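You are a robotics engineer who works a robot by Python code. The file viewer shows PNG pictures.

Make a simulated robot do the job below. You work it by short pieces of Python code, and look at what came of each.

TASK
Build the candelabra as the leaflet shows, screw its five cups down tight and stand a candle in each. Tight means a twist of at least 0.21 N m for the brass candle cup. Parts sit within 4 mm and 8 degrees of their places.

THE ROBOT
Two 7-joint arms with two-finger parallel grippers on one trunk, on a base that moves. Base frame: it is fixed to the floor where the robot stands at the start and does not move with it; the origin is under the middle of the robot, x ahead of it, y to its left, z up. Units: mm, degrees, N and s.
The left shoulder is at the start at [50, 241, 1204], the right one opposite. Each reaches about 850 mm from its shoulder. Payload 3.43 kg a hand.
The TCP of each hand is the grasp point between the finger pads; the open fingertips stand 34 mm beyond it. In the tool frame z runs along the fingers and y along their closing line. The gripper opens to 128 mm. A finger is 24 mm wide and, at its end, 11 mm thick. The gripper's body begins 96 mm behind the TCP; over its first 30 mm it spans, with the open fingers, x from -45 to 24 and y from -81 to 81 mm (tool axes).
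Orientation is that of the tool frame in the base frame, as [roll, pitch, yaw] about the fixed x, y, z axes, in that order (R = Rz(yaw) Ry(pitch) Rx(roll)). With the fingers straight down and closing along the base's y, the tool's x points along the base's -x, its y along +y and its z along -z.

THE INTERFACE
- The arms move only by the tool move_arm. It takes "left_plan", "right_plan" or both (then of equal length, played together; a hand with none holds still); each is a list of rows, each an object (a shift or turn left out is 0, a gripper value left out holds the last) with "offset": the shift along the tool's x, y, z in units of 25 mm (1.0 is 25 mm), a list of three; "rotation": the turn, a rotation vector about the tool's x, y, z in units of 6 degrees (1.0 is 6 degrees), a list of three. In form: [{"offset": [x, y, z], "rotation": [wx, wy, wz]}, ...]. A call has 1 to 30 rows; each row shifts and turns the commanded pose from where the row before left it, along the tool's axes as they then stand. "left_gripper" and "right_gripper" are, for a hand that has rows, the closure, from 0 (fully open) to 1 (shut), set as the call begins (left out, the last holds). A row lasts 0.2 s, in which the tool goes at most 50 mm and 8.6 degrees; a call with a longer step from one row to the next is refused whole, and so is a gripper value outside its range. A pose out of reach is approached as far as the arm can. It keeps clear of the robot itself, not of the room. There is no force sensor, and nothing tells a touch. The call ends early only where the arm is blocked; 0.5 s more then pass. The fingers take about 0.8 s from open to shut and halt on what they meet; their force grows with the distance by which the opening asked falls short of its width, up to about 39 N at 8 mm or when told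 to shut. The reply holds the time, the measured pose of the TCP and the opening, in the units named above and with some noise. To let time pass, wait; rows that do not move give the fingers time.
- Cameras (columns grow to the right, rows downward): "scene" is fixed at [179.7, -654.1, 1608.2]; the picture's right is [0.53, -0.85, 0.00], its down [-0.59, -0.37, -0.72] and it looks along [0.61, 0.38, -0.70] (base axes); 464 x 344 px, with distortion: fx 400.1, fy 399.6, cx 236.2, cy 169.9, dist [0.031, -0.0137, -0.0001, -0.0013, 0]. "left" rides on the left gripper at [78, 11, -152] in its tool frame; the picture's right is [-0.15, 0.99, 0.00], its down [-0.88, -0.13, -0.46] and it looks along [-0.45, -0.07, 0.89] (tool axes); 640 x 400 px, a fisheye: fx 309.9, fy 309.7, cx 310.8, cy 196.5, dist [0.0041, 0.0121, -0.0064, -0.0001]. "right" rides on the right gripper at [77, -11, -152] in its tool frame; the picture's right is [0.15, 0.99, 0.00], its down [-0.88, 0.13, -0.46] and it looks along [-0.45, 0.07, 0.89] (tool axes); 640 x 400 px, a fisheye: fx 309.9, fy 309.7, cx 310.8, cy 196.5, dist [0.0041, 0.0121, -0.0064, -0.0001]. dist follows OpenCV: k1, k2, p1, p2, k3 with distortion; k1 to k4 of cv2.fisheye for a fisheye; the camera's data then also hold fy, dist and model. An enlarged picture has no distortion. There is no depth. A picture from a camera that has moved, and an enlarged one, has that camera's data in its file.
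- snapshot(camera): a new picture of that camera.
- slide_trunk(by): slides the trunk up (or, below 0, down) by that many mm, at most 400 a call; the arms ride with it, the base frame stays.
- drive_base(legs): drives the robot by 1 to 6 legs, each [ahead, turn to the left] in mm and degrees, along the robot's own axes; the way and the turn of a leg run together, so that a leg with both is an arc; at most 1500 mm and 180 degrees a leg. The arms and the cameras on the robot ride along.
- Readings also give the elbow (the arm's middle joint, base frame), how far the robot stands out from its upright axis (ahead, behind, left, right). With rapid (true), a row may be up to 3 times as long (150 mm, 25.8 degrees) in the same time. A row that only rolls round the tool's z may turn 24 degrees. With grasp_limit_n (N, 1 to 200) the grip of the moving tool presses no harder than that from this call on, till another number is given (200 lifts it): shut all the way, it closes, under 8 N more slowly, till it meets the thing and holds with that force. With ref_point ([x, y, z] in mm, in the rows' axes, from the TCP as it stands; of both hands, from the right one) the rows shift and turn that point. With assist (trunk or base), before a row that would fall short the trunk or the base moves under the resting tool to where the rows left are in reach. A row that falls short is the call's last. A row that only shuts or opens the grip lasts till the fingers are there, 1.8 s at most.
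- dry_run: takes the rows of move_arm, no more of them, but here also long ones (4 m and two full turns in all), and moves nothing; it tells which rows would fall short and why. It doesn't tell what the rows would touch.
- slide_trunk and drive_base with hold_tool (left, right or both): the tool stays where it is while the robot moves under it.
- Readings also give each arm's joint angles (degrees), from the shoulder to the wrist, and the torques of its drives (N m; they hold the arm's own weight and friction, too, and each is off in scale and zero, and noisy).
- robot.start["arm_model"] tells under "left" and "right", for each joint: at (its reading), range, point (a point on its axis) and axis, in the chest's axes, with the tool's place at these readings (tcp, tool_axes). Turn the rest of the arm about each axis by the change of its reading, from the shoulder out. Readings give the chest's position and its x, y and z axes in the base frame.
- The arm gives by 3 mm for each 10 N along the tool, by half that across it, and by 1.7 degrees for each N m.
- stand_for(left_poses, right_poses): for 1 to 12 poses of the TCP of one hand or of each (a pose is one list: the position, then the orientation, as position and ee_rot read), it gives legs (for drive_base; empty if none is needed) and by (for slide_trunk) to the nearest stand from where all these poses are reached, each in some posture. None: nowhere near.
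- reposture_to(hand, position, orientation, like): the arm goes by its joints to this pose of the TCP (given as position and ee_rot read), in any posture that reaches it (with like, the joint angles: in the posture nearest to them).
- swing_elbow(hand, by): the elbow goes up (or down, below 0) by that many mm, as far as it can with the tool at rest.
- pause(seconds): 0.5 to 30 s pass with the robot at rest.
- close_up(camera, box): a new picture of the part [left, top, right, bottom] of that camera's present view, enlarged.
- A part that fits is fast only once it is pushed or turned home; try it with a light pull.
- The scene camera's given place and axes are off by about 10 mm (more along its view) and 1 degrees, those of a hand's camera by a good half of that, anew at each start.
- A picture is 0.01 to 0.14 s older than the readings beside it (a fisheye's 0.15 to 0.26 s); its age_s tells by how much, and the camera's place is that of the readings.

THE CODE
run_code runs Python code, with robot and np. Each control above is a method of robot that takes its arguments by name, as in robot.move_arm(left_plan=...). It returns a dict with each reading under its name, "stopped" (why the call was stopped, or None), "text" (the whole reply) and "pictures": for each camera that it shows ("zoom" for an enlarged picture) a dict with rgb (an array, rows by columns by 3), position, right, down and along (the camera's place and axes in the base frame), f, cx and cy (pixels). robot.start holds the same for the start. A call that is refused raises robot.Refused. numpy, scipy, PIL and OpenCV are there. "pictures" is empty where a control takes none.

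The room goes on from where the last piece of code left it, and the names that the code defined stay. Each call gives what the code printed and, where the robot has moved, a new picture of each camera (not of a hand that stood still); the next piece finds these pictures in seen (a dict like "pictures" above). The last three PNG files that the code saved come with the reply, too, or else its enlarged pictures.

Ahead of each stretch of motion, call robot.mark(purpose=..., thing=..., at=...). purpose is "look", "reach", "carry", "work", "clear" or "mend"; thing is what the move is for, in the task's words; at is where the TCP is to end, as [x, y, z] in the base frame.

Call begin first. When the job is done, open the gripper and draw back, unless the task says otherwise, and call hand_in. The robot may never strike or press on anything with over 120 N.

Request:
begin()

```text
The code runs in /workdir/runs/start0.
t: 0.0
left_position: [440.1, 15.2, 1101.3]
left_ee_rot: [-180.0, 0.0, 179.9]
left_width: 128.0
left_joint angles: [108.1, 13.7, -88.9, 86.8, 107.3, -96.3, 74.2]
left_joint torques: [18.55, 2.24, 5.14, -0.78, -0.11, -0.48, 0.35]
left_elbow: [343.5, 292.6, 1296.1]
right_position: [332.3, -382.5, 1168.3]
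right_ee_rot: [179.9, 0.0, 180.0]
right_width: 128.0
right_joint angles: [-5.8, 111.6, 31.4, 111.9, -59.9, 103.3, -147.4]
right_joint torques: [5.0, 9.56, 6.65, -2.58, 0.02, 0.08, -0.08]
right_elbow: [80.7, -526.9, 1324.5]
trunk travel left (down, up): [-375.0, 26.0]
robot x, y, heading: [-0.8, 0.2, -0.1]
stands out: [485.0, 280.0, 351.0, 597.0]
chest position: [-0.6, 0.2, 1203.3]
chest axes: [[1.0, 0.0, 0.0], [0.0, 1.0, 0.0], [0.0, 0.0, 1.0]]
at 0 s; pictures: scene, right, left
```

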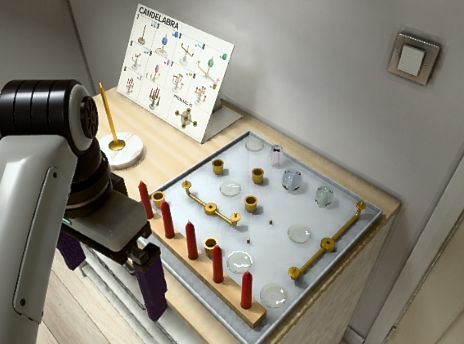

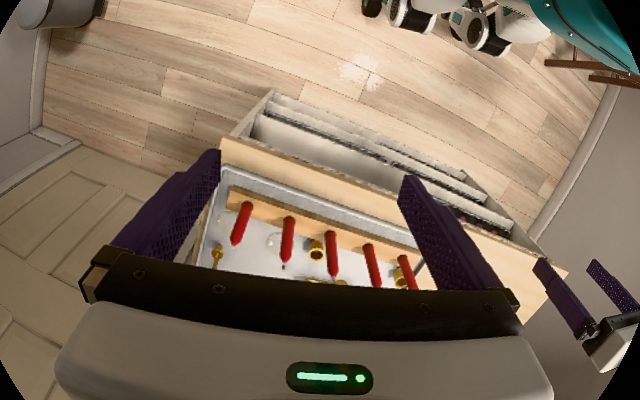

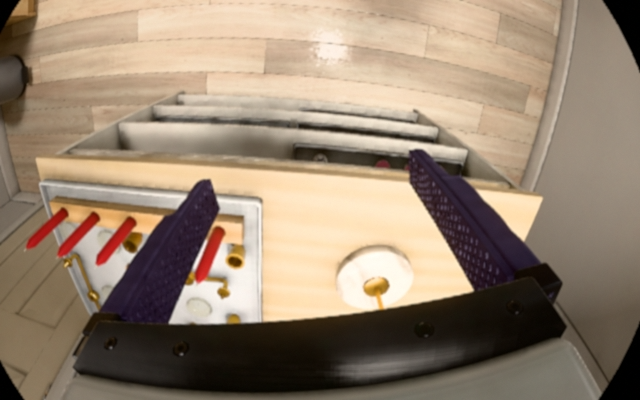

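```python
from PIL import Image
import cv2
print(robot.start.keys())
print(robot.start['arm_model'])
r=robot.close_up(camera='scene',box=[110,0,240,145])
p=r['pictures']['zoom']; print({k:v for k,v in p.items() if k!='rgb'}, p['rgb'].shape)
Image.fromarray(p['rgb']).save('a.png')
r=robot.close_up(camera='scene',box=[130,120,390,344])
Image.fromarray(r['pictures']['zoom']['rgb']).save('b.png')
```

```text
dict_keys(['stopped', 'text', 't', 'left_position', 'left_ee_rot', 'left_width', 'left_joint angles', 'left_joint torques', 'left_elbow', 'right_position', 'right_ee_rot', 'right_width', 'right_joint angles', 'right_joint torques', 'right_elbow', 'trunk travel left (down, up)', 'robot x, y, heading', 'stands out', 'chest position', 'chest axes', 'pictures', 'arm_model'])
{'left': {'at': [108.09, 13.74, -88.86, 86.75, 107.31, -96.27, 74.19], 'range': [[-66.0, 170.0], [-23.0, 147.0], [-147.0, 147.0], [2.0, 144.0], [-164.0, 164.0], [-115.0, 115.0], [-172.0, 172.0]], 'point': [[50.0, 176.8, 0.0], [50.0, 241.2, 0.0], [135.9, 263.2, 28.1], [340.6, 295.4, 95.4], [384.9, 209.4, 111.8], [440.3, 14.4, 134.2], [440.3, 14.3, 79.2]], 'axis': [[0.0, -1.0, 0.0], [-0.3105, 0.0, 0.9506], [-0.9234, -0.2375, -0.3016], [0.315, -0.0193, -0.9489], [-0.2715, 0.9562, -0.1096], [-0.962, -0.2732, -0.0001], [-0.0002, 0.0003, 1.0]], 'slides': [False, False, False, False, False, False, False], 'tcp': [440.3, 14.3, -101.8], 'tool_axes': [[-1.0, -0.0008, -0.0002], [-0.0008, 1.0, -0.0003], [0.0002, -0.0003, -1.0]]}, 'right': {'at': [-5.82, 111.64, 31.39, 111.89, -59.92, 103.33, -147.41], 'range': [[-66.0, 170.0], [-23.0, 147.0], [-147.0, 147.0], [2.0, 144.0], [-164.0, 164.0], [-115.0, 115.0], [-172.0, 172.0]], 'point': [[50.0, -176.7, 0.0], [50.0, -241.1, 0.0], [53.5, -327.6, 34.1], [79.6, -525.5, 121.6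], [165.6, -490.9, 153.5], [332.8, -383.8, 200.3], [332.8, -383.8, 145.3]], 'axis': [[0.0, -1.0, 0.0], [-0.9948, 0.0, 0.1015], [0.0374, -0.9295, 0.3669], [-0.4377, 0.3148, 0.8422], [0.8196, 0.5248, 0.2298], [-0.5393, 0.8421, 0.0], [-0.0007, -0.0004, -1.0]], 'slides': [False, False, False, False, False, False, False], 'tcp': [332.7, -383.9, -35.7], 'tool_axes': [[-1.0, -0.0008, 0.0007], [-0.0008, 1.0, -0.0004], [-0.0007, -0.0004, -1.0]]}}
{'position': array([ 179.7, -654.1, 1608.2]), 'right': array([ 0.5251, -0.851 ,  0.    ]), 'down': array([-0.5935, -0.3662, -0.7167]), 'along': array([ 0.6099,  0.3764, -0.6974]), 'f': 964.3, 'cx': 378.6, 'cy': 407.8, 'age_s': 0.052} (348, 464, 3)
at 0 s; pictures: a.png, b.png
```

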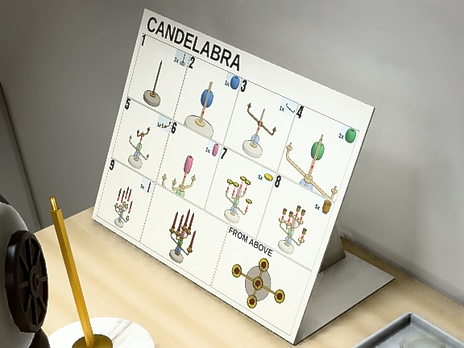

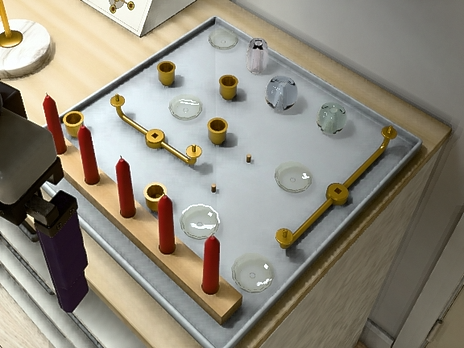

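```python
def zoom(cam,box,name=None,scale=2):
    r=robot.close_up(camera=cam,box=box)
    p=r['pictures']['zoom']
    if name:
        im=Image.fromarray(p['rgb']); im=im.resize((int(im.width*scale),int(im.height*scale)),Image.LANCZOS); im.save(name)
    return p
zoom('scene',[122,12,186,64],'a.png',2.4)
zoom('scene',[168,28,232,88],'b.png',2.4)
zoom('scene',[114,44,182,110],'c.png',2.4)
```

```text
at 0 s; pictures: a.png, b.png, c.png
```

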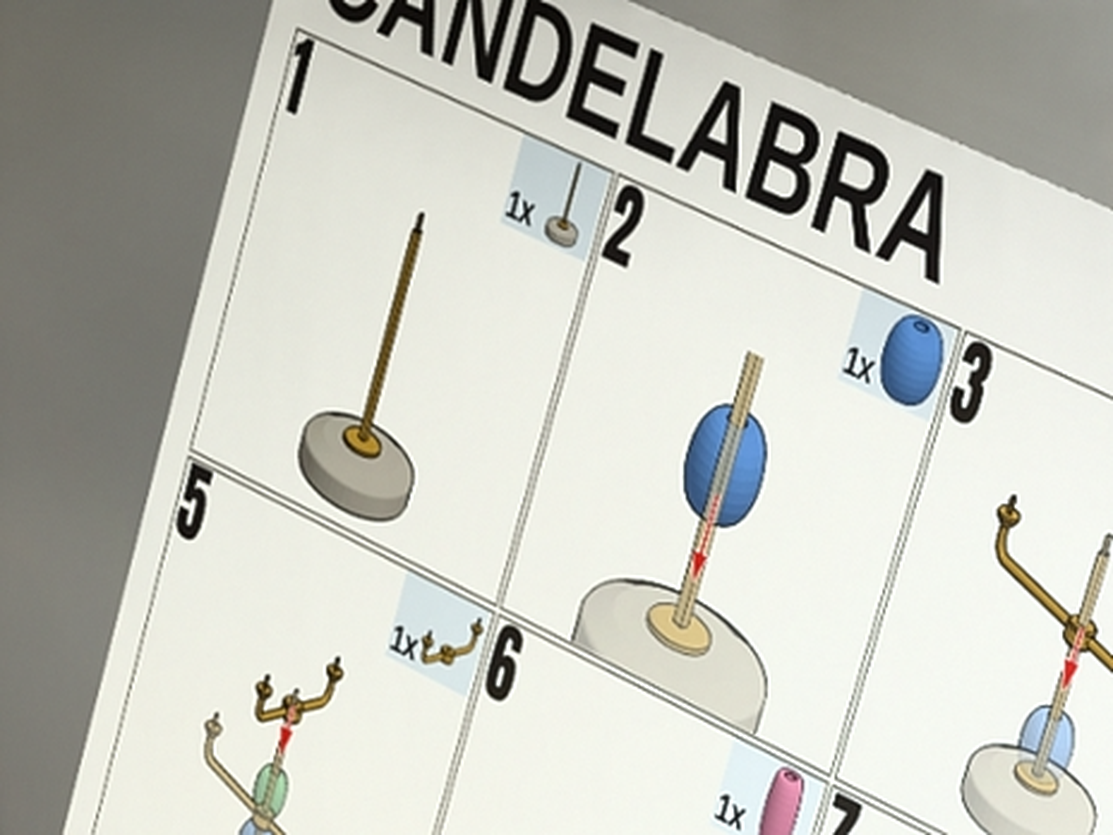

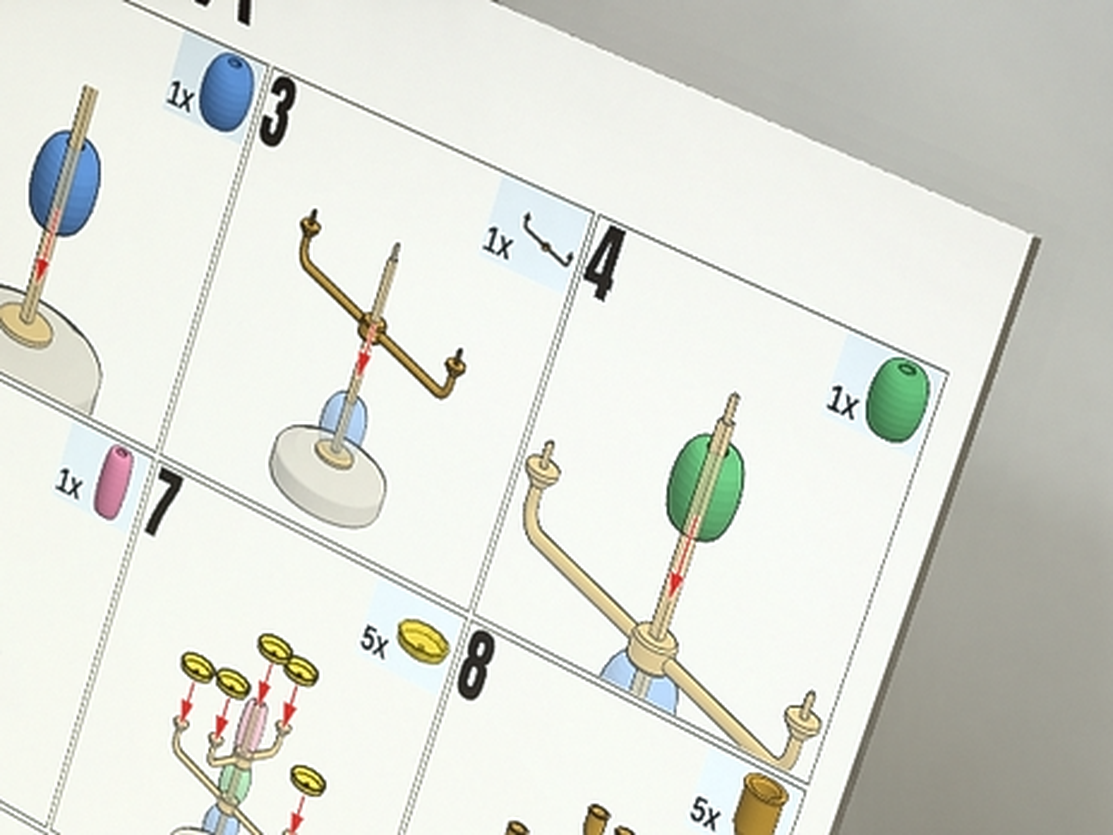

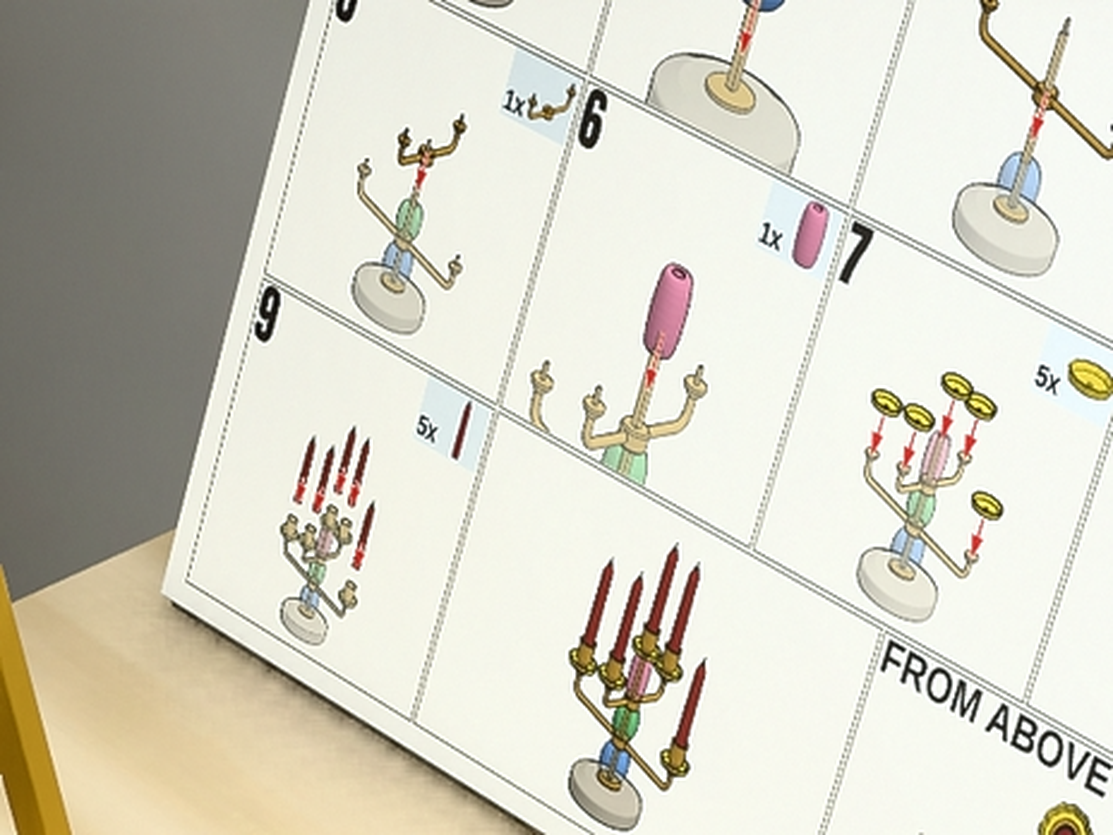

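```python
zoom('scene',[160,64,226,116],'a.png',2.4)
zoom('scene',[140,82,210,140],'b.png',2.4)
zoom('scene',[84,76,174,176],'c.png',2.4)
```

```text
at 0 s; pictures: a.png, b.png, c.png
```

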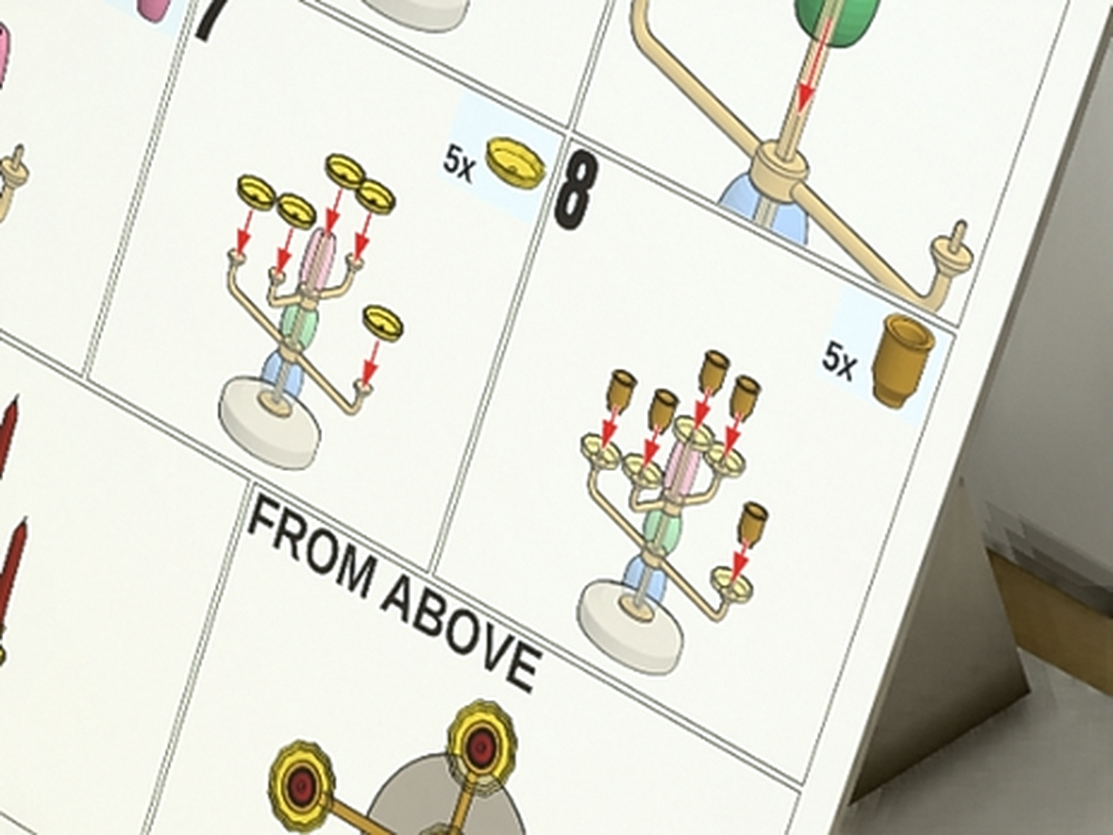

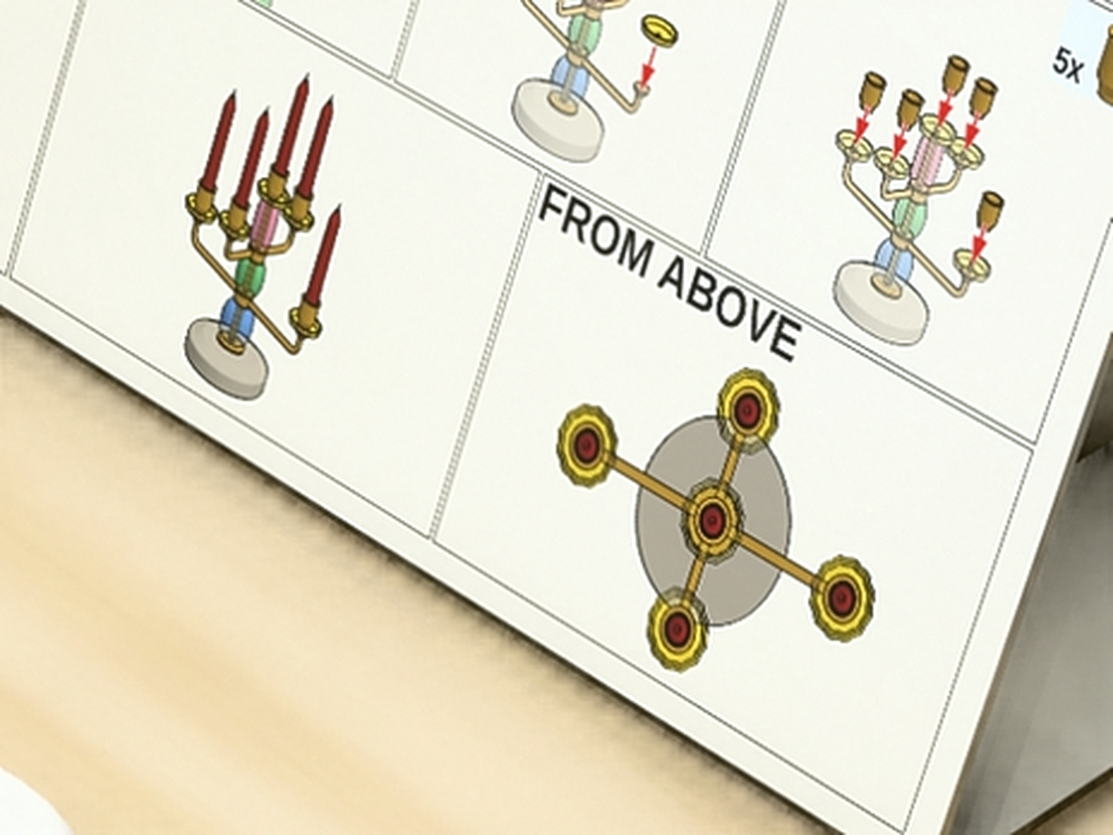

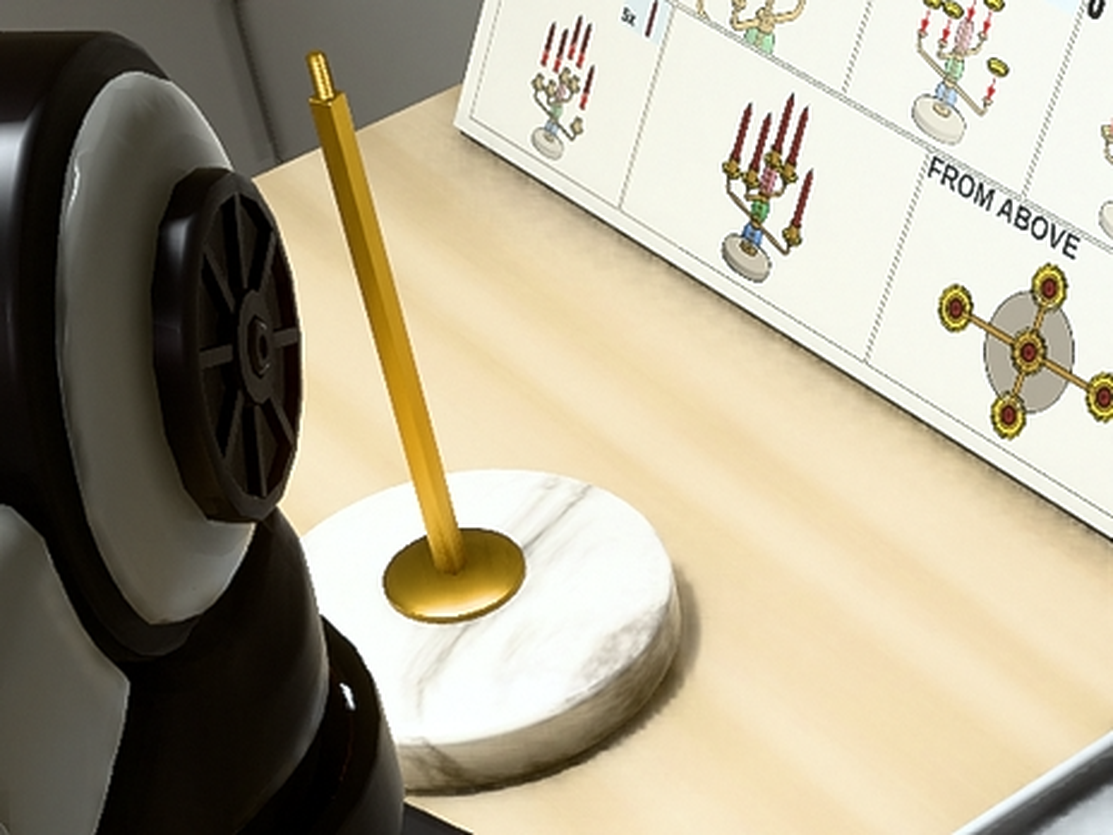

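```python
zoom('scene',[232,128,342,210],'a.png',2.4)
zoom('scene',[145,150,275,240],'b.png',2.4)
zoom('scene',[270,190,380,290],'c.png',2.4)
```

```text
at 0 s; pictures: a.png, b.png, c.png
```

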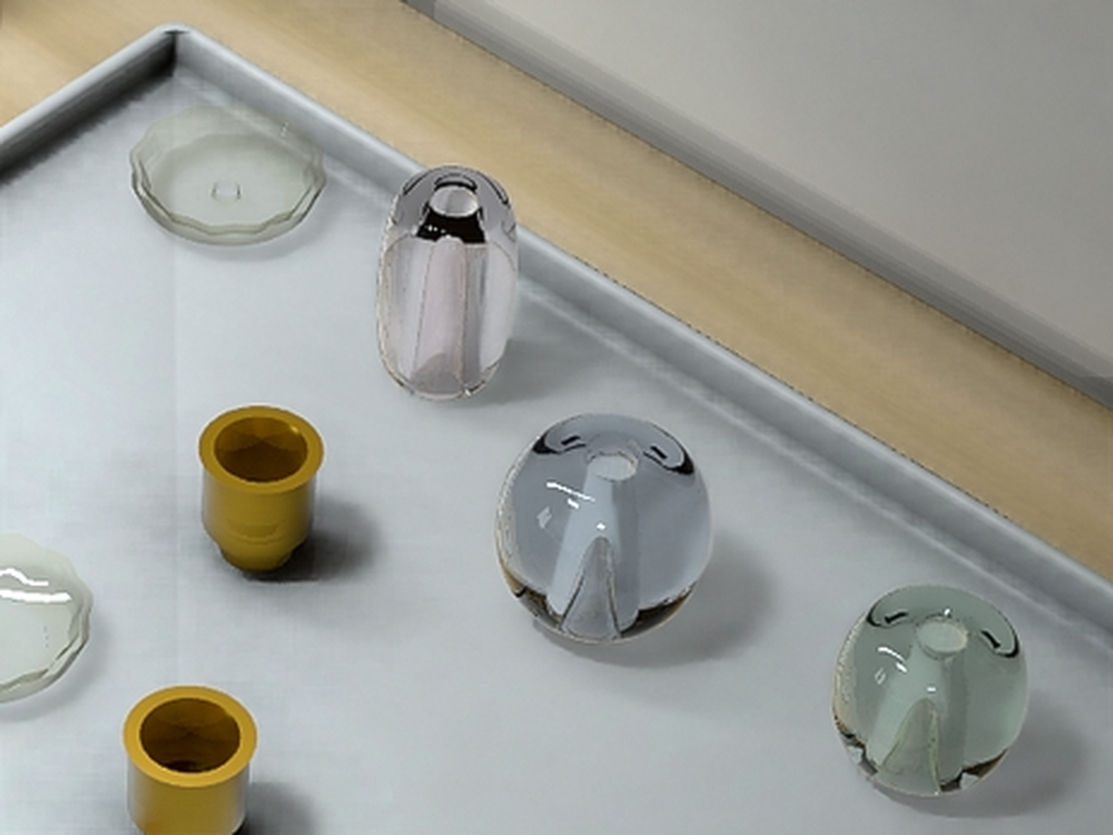

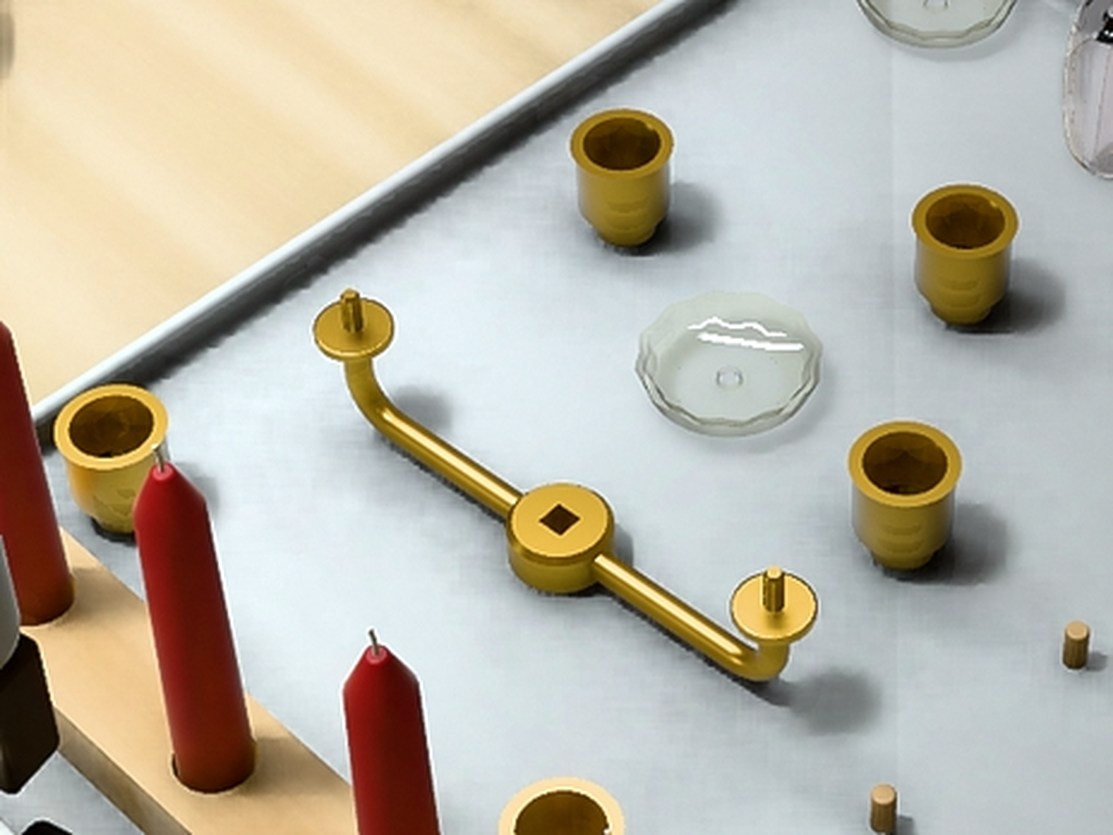

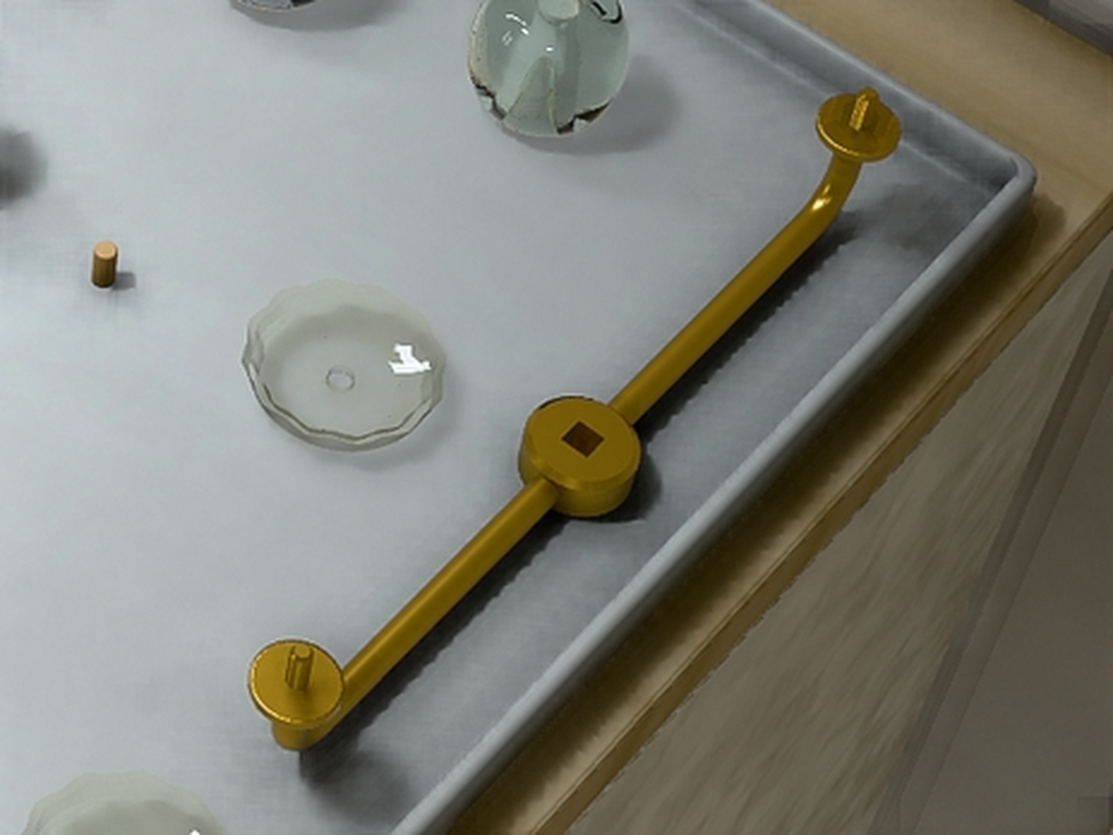

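```python
zoom('scene',[185,215,305,325],'a.png',2.4)
zoom('left',[20,170,280,340],'b.png',1.8)
zoom('right',[190,160,440,300],'c.png',1.8)
```

```text
at 0 s; pictures: a.png, b.png, c.png
```

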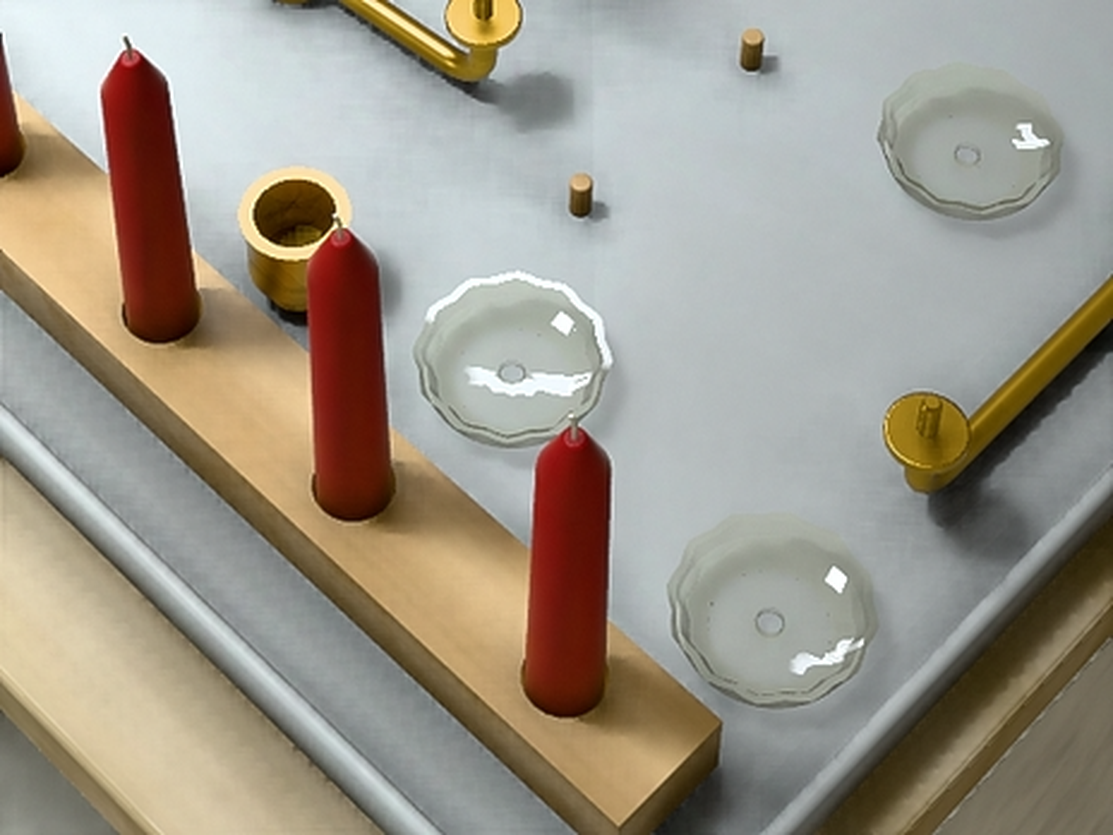

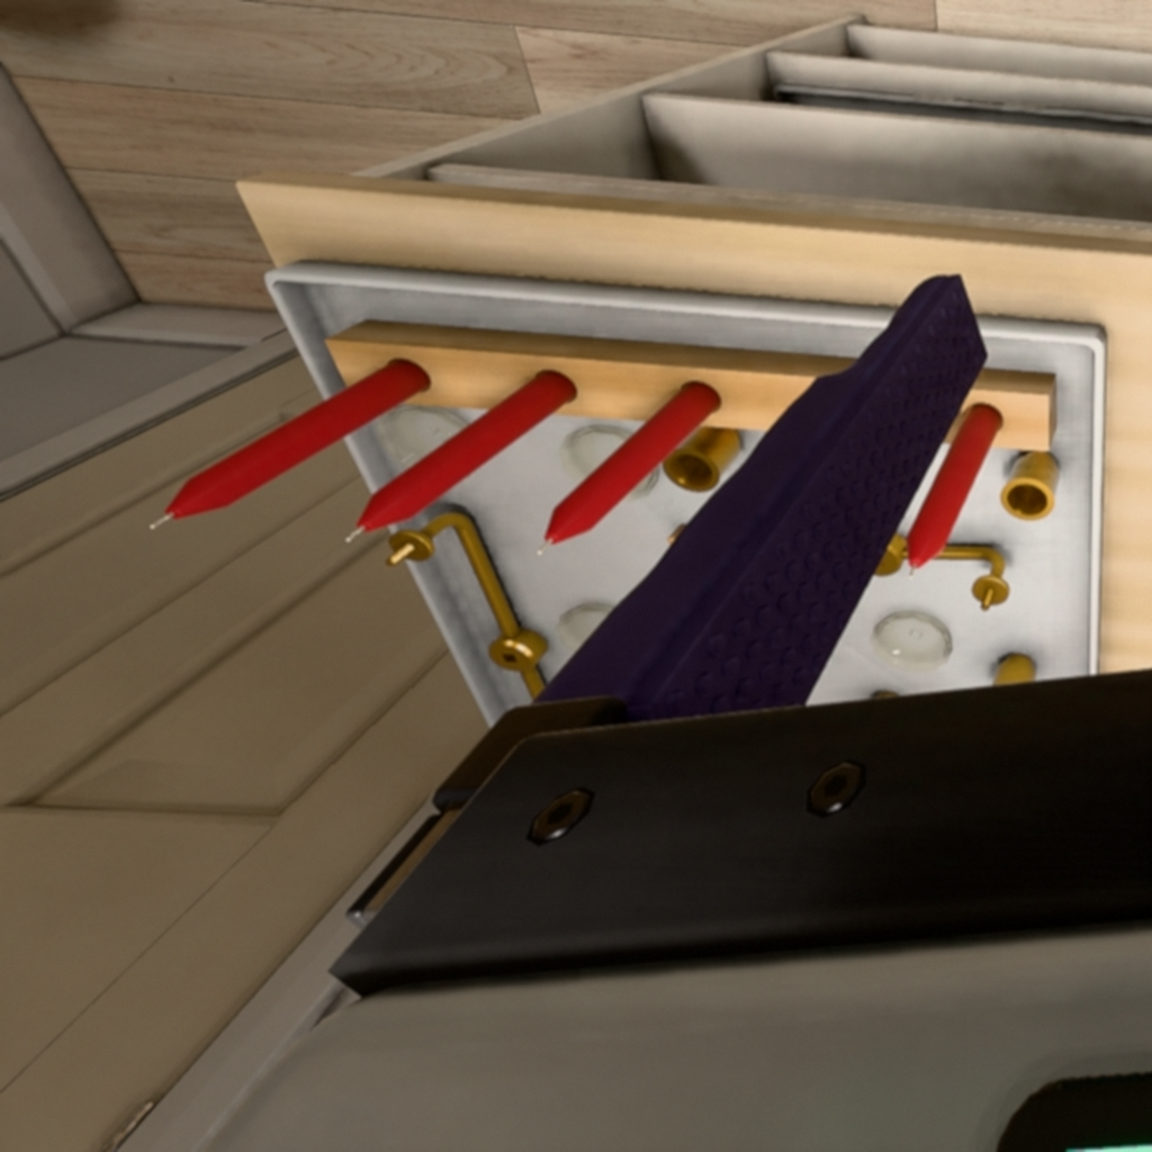

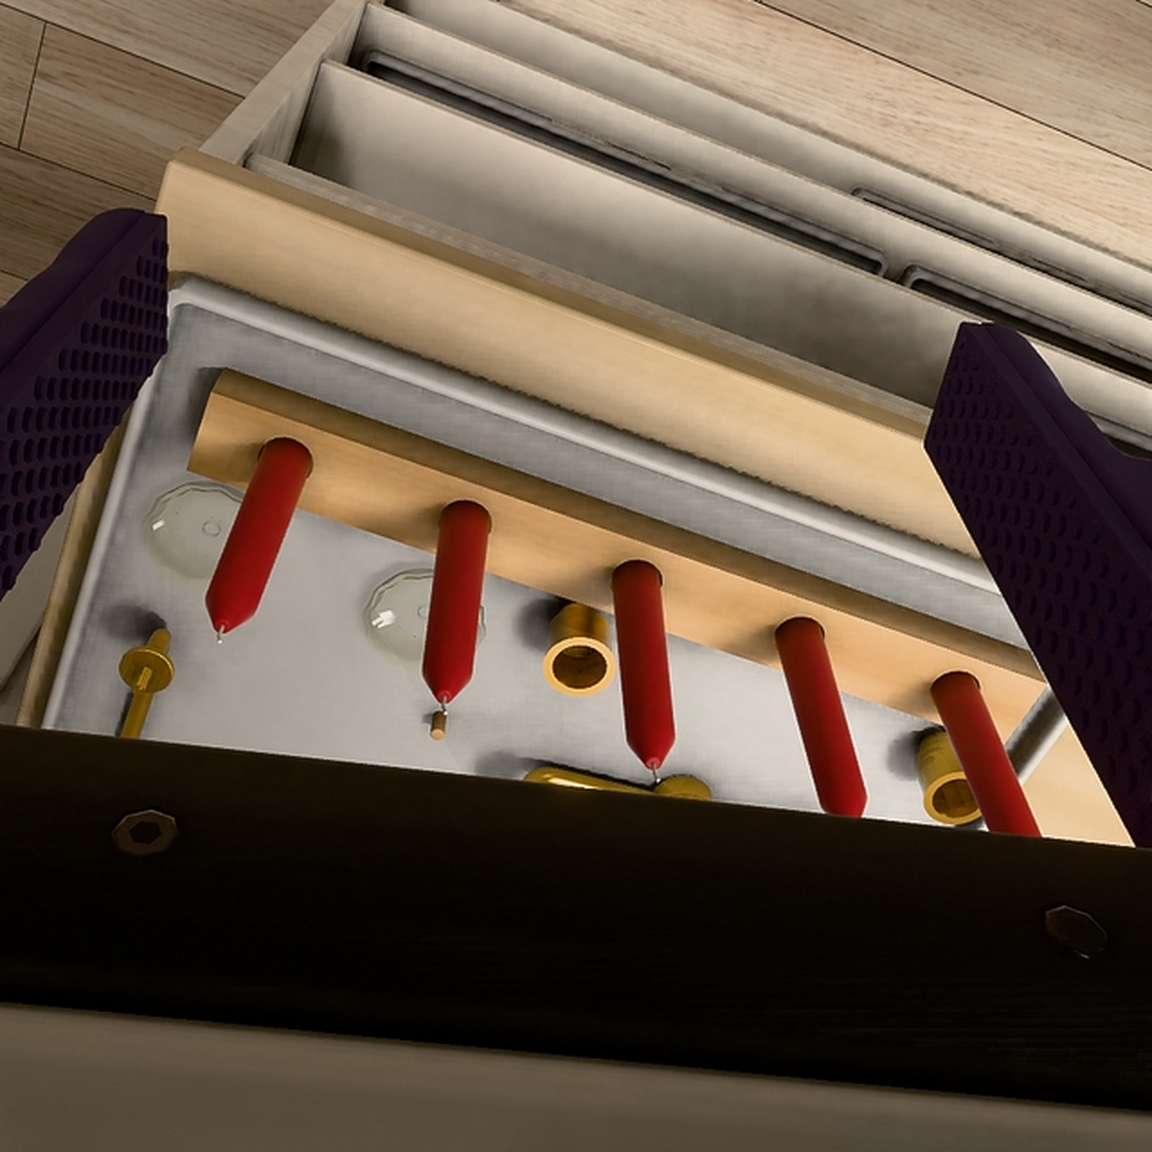

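```python
from scipy.spatial.transform import Rotation as Rot
from scipy.optimize import least_squares
for c,p in robot.start['pictures'].items():
    print(c,{k:v for k,v in p.items() if k!='rgb'})
def camR(p): 
    M=np.array([p['right'],p['down'],p['along']],float).T
    u,s,vt=np.linalg.svd(M); return u@vt
def norm_xy(p,uv):
    uv=np.array(uv,float).reshape(-1,1,2)
    K=np.array([[p['f'],0,p['cx']],[0,p.get('fy',p['f']),p['cy']],[0,0,1]])
    if 'dist' in p and p['dist'] is not None:
        if 'fish' in str(p.get('model','')):
            return cv2.fisheye.undistortPoints(uv,K,np.array(p['dist'],float)).reshape(-1,2)
        return cv2.undistortPoints(uv,K,np.array(p['dist'],float)).reshape(-1,2)
    return (uv.reshape(-1,2)-[p['cx'],p['cy']])/[K[0,0],K[1,1]]
def ray(p,uv):
    n=norm_xy(p,uv)[0]; d=camR(p)@np.array([n[0],n[1],1]); return np.array(p['position'],float),d/np.linalg.norm(d)
def proj(p,X):
    X=np.array(X,float).reshape(-1,3)
    c=(X-np.array(p['position']))@camR(p)
    K=np.array([[p['f'],0,p['cx']],[0,p.get('fy',p['f']),p['cy']],[0,0,1]])
    if 'dist' in p and p['dist'] is not None:
        if 'fish' in str(p.get('model','')):
            r=np.hypot(c[:,0],c[:,1]); th=np.arctan2(r,c[:,2]); k=p['dist']
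            td=th*(1+k[0]*th**2+k[1]*th**4+k[2]*th**6+k[3]*th**8)
            return np.c_[K[0,0]*td*c[:,0]/r+K[0,2],K[1,1]*td*c[:,1]/r+K[1,2]]
        return cv2.projectPoints(c,np.zeros(3),np.zeros(3),K,np.array(p['dist'],float))[0].reshape(-1,2)
    return np.c_[K[0,0]*c[:,0]/c[:,2]+K[0,2],K[1,1]*c[:,1]/c[:,2]+K[1,2]]
def tri(rays):
    A=np.zeros((3,3));b=np.zeros(3)
    for o,d in rays:
        M=np.eye(3)-np.outer(d,d);A+=M;b+=M@o
    X=np.linalg.solve(A,b)
    return X,[round(float(np.linalg.norm(np.cross(X-o,d))),1) for o,d in rays]
def onz(p,uv,z):
    o,d=ray(p,uv); return o+d*(z-o[2])/d[2]
np.set_printoptions(precision=2,suppress=True,linewidth=160)
S0=robot.start['pictures']
for nm,s,l,r_ in [('c1 tip',(248.5,270),(26,248),(232,247)),('c5 tip',(141,181),(197,281),None),('stem foot',(117.5,147),(375,286),None),('tray corner near right',None,(41,183),(222,166))]:
    R=[]
    if s: R.append(ray(S0['scene'],s))
    if l: R.append(ray(S0['left'],l))
    if r_: R.append(ray(S0['right'],r_))
    print(nm,tri(R))
```

```text
scene {'position': array([ 179.7, -654.1, 1608.2]), 'right': array([ 0.5251, -0.851 ,  0.    ]), 'down': array([-0.5935, -0.3662, -0.7167]), 'along': array([ 0.6099,  0.3764, -0.6974]), 'f': 400.1, 'cx': 236.2, 'cy': 169.9, 'fy': 399.6, 'dist': array([ 0.031 , -0.0137, -0.0001, -0.0013,  0.    ]), 'model': 'radial', 'age_s': 0.052}
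right {'position': array([ 255.8, -395.7, 1320.3]), 'right': array([-1.468e-01,  9.892e-01, -5.000e-04]), 'down': array([0.8809, 0.131 , 0.4548]), 'along': array([ 0.45  ,  0.0664, -0.8906]), 'f': 309.9, 'cx': 310.8, 'cy': 196.5, 'fy': 309.7, 'dist': array([ 0.0041,  0.0121, -0.0064, -0.0001]), 'model': 'fisheye', 'age_s': 0.187}
left {'position': array([ 362.9,   26.3, 1254.2]), 'right': array([ 1.445e-01,  9.895e-01, -2.000e-04]), 'down': array([ 0.8806, -0.1286,  0.4559]), 'along': array([ 0.4511, -0.0661, -0.89  ]), 'f': 309.9, 'cx': 310.8, 'cy': 196.5, 'fy': 309.7, 'dist': array([ 0.0041,  0.0121, -0.0064, -0.0001]), 'model': 'fisheye', 'age_s': 0.252}
c1 tip (array([ 526.96, -467.64,  975.35]), [2.2, 3.2, 1.3])
c5 tip (array([ 595.89, -152.91,  978.34]), [3.8, 3.8])
stem foot (array([735.76,  80.06, 870.78]), [6.0, 6.0])
tray corner near right (array([ 463.58, -517.95,  843.92]), [2.2, 2.2])
at 0 s; pictures: none, as the robot has not moved
```

```python
Z={}
Z['r_base']=zoom('right',[340,0,640,120],'a.png',1.6)
Z['l_stem']=zoom('left',[320,225,430,325],'b.png',1.6)
Z['s_all']=zoom('scene',[60,60,420,344],'c.png',2.4)
```

```text
at 0 s; pictures: a.png, b.png, c.png
```

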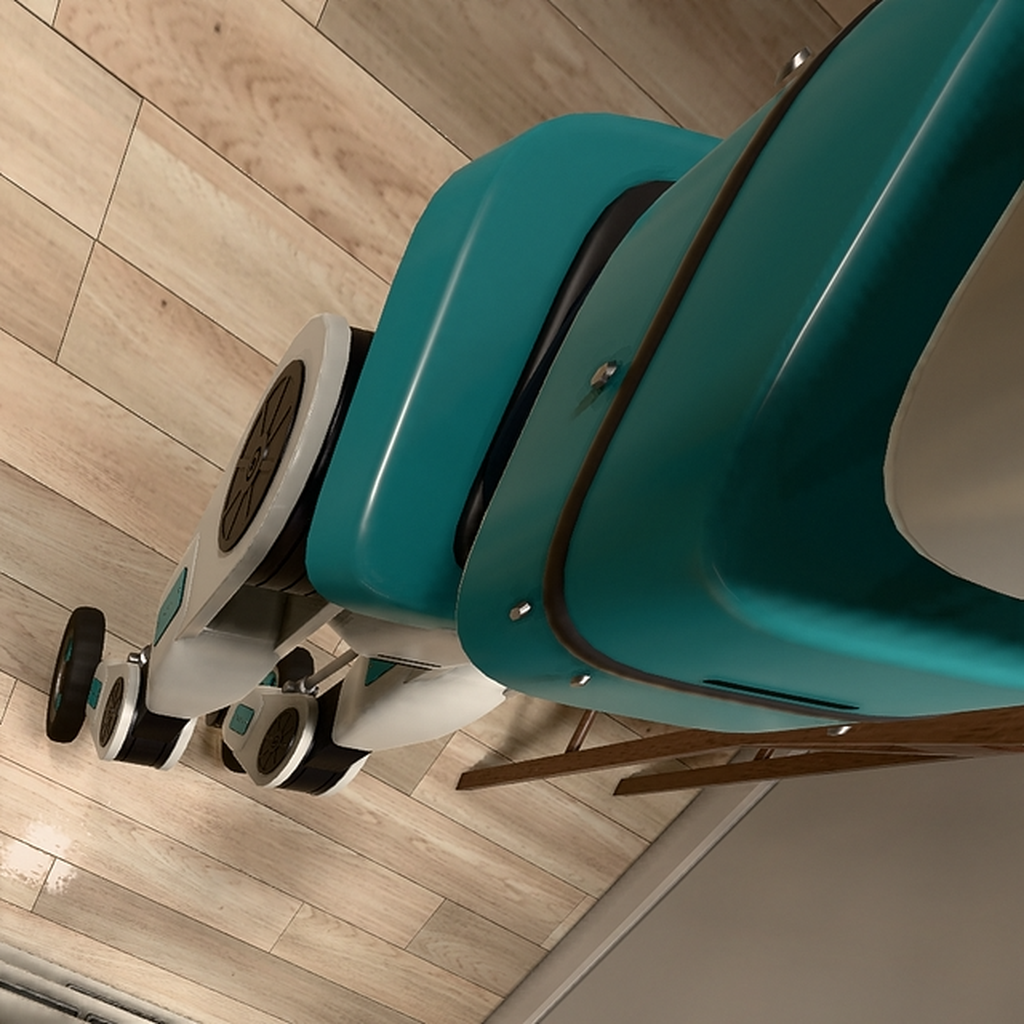

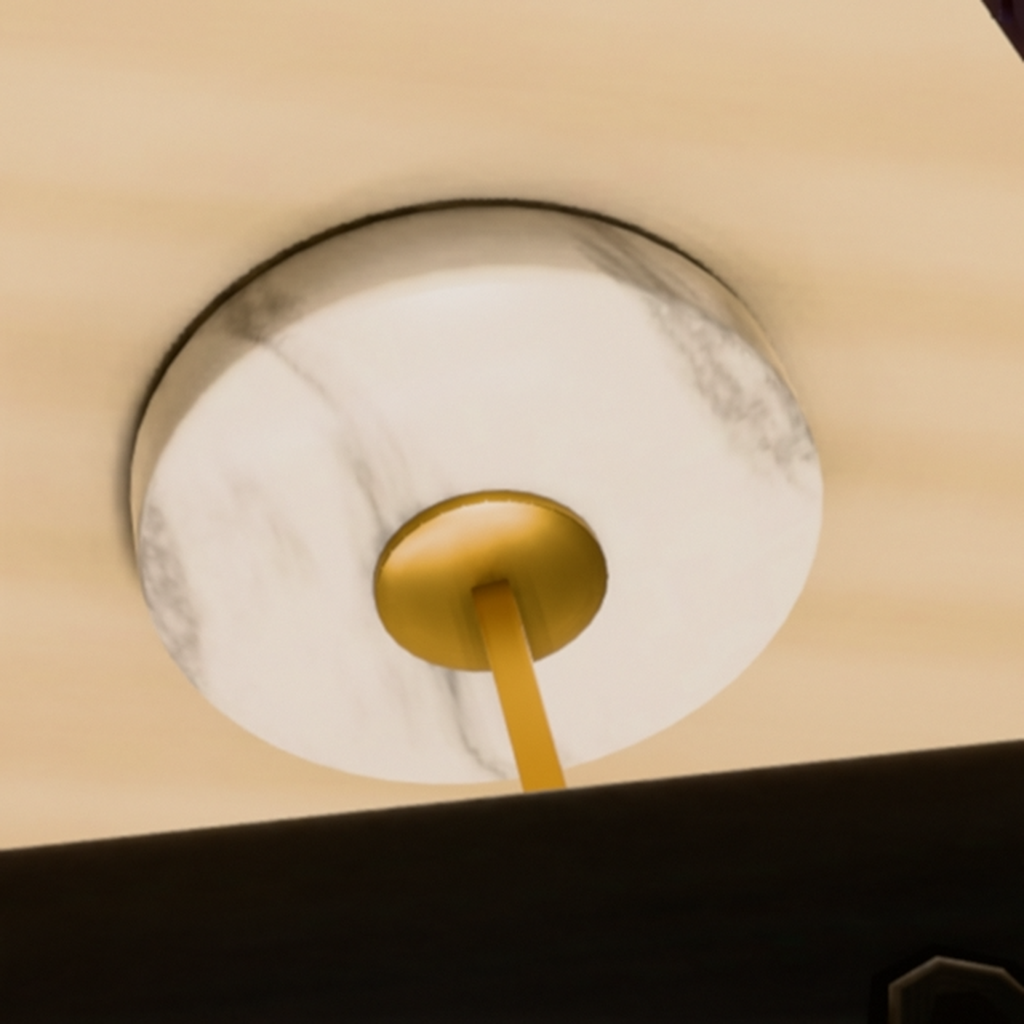

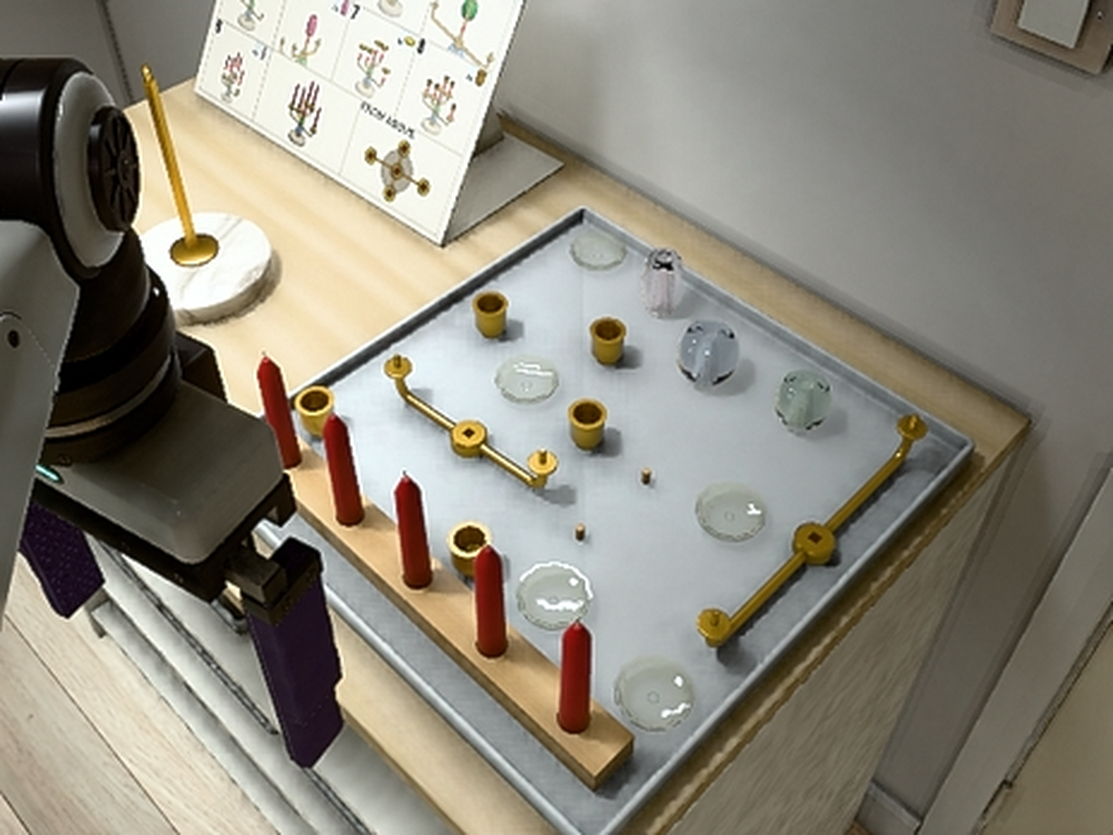

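```python
for i in range(4):
    r=robot.close_up(camera='left',box=[20,170,280,340]); p=r['pictures']['zoom']
    print(list(r.keys()) if i==0 else '', r.get('left_position'),r.get('left_ee_rot'),p['position'],np.round(p['along'],4).tolist(),p['f'],p['cx'],p['cy'])
r=robot.snapshot(camera='left'); print(r['text'])
```

```text
['stopped', 'text', '1.46 times; it has an f, cx and cy of its own', 'pictures'] None None [ 362.9   26.3 1254.2] [0.4511, -0.0661, -0.89] 452.9 685.2 178.5
 None None [ 362.9   26.3 1254.2] [0.4511, -0.0661, -0.89] 452.9 685.2 178.5
 None None [ 362.9   26.3 1254.2] [0.4511, -0.0661, -0.89] 452.9 685.2 178.5
 None None [ 362.9   26.3 1254.2] [0.4511, -0.0661, -0.89] 452.9 685.2 178.5
taken
at 0 s; pictures: 020_zoom.png, 021_zoom.png, 022_zoom.png
```

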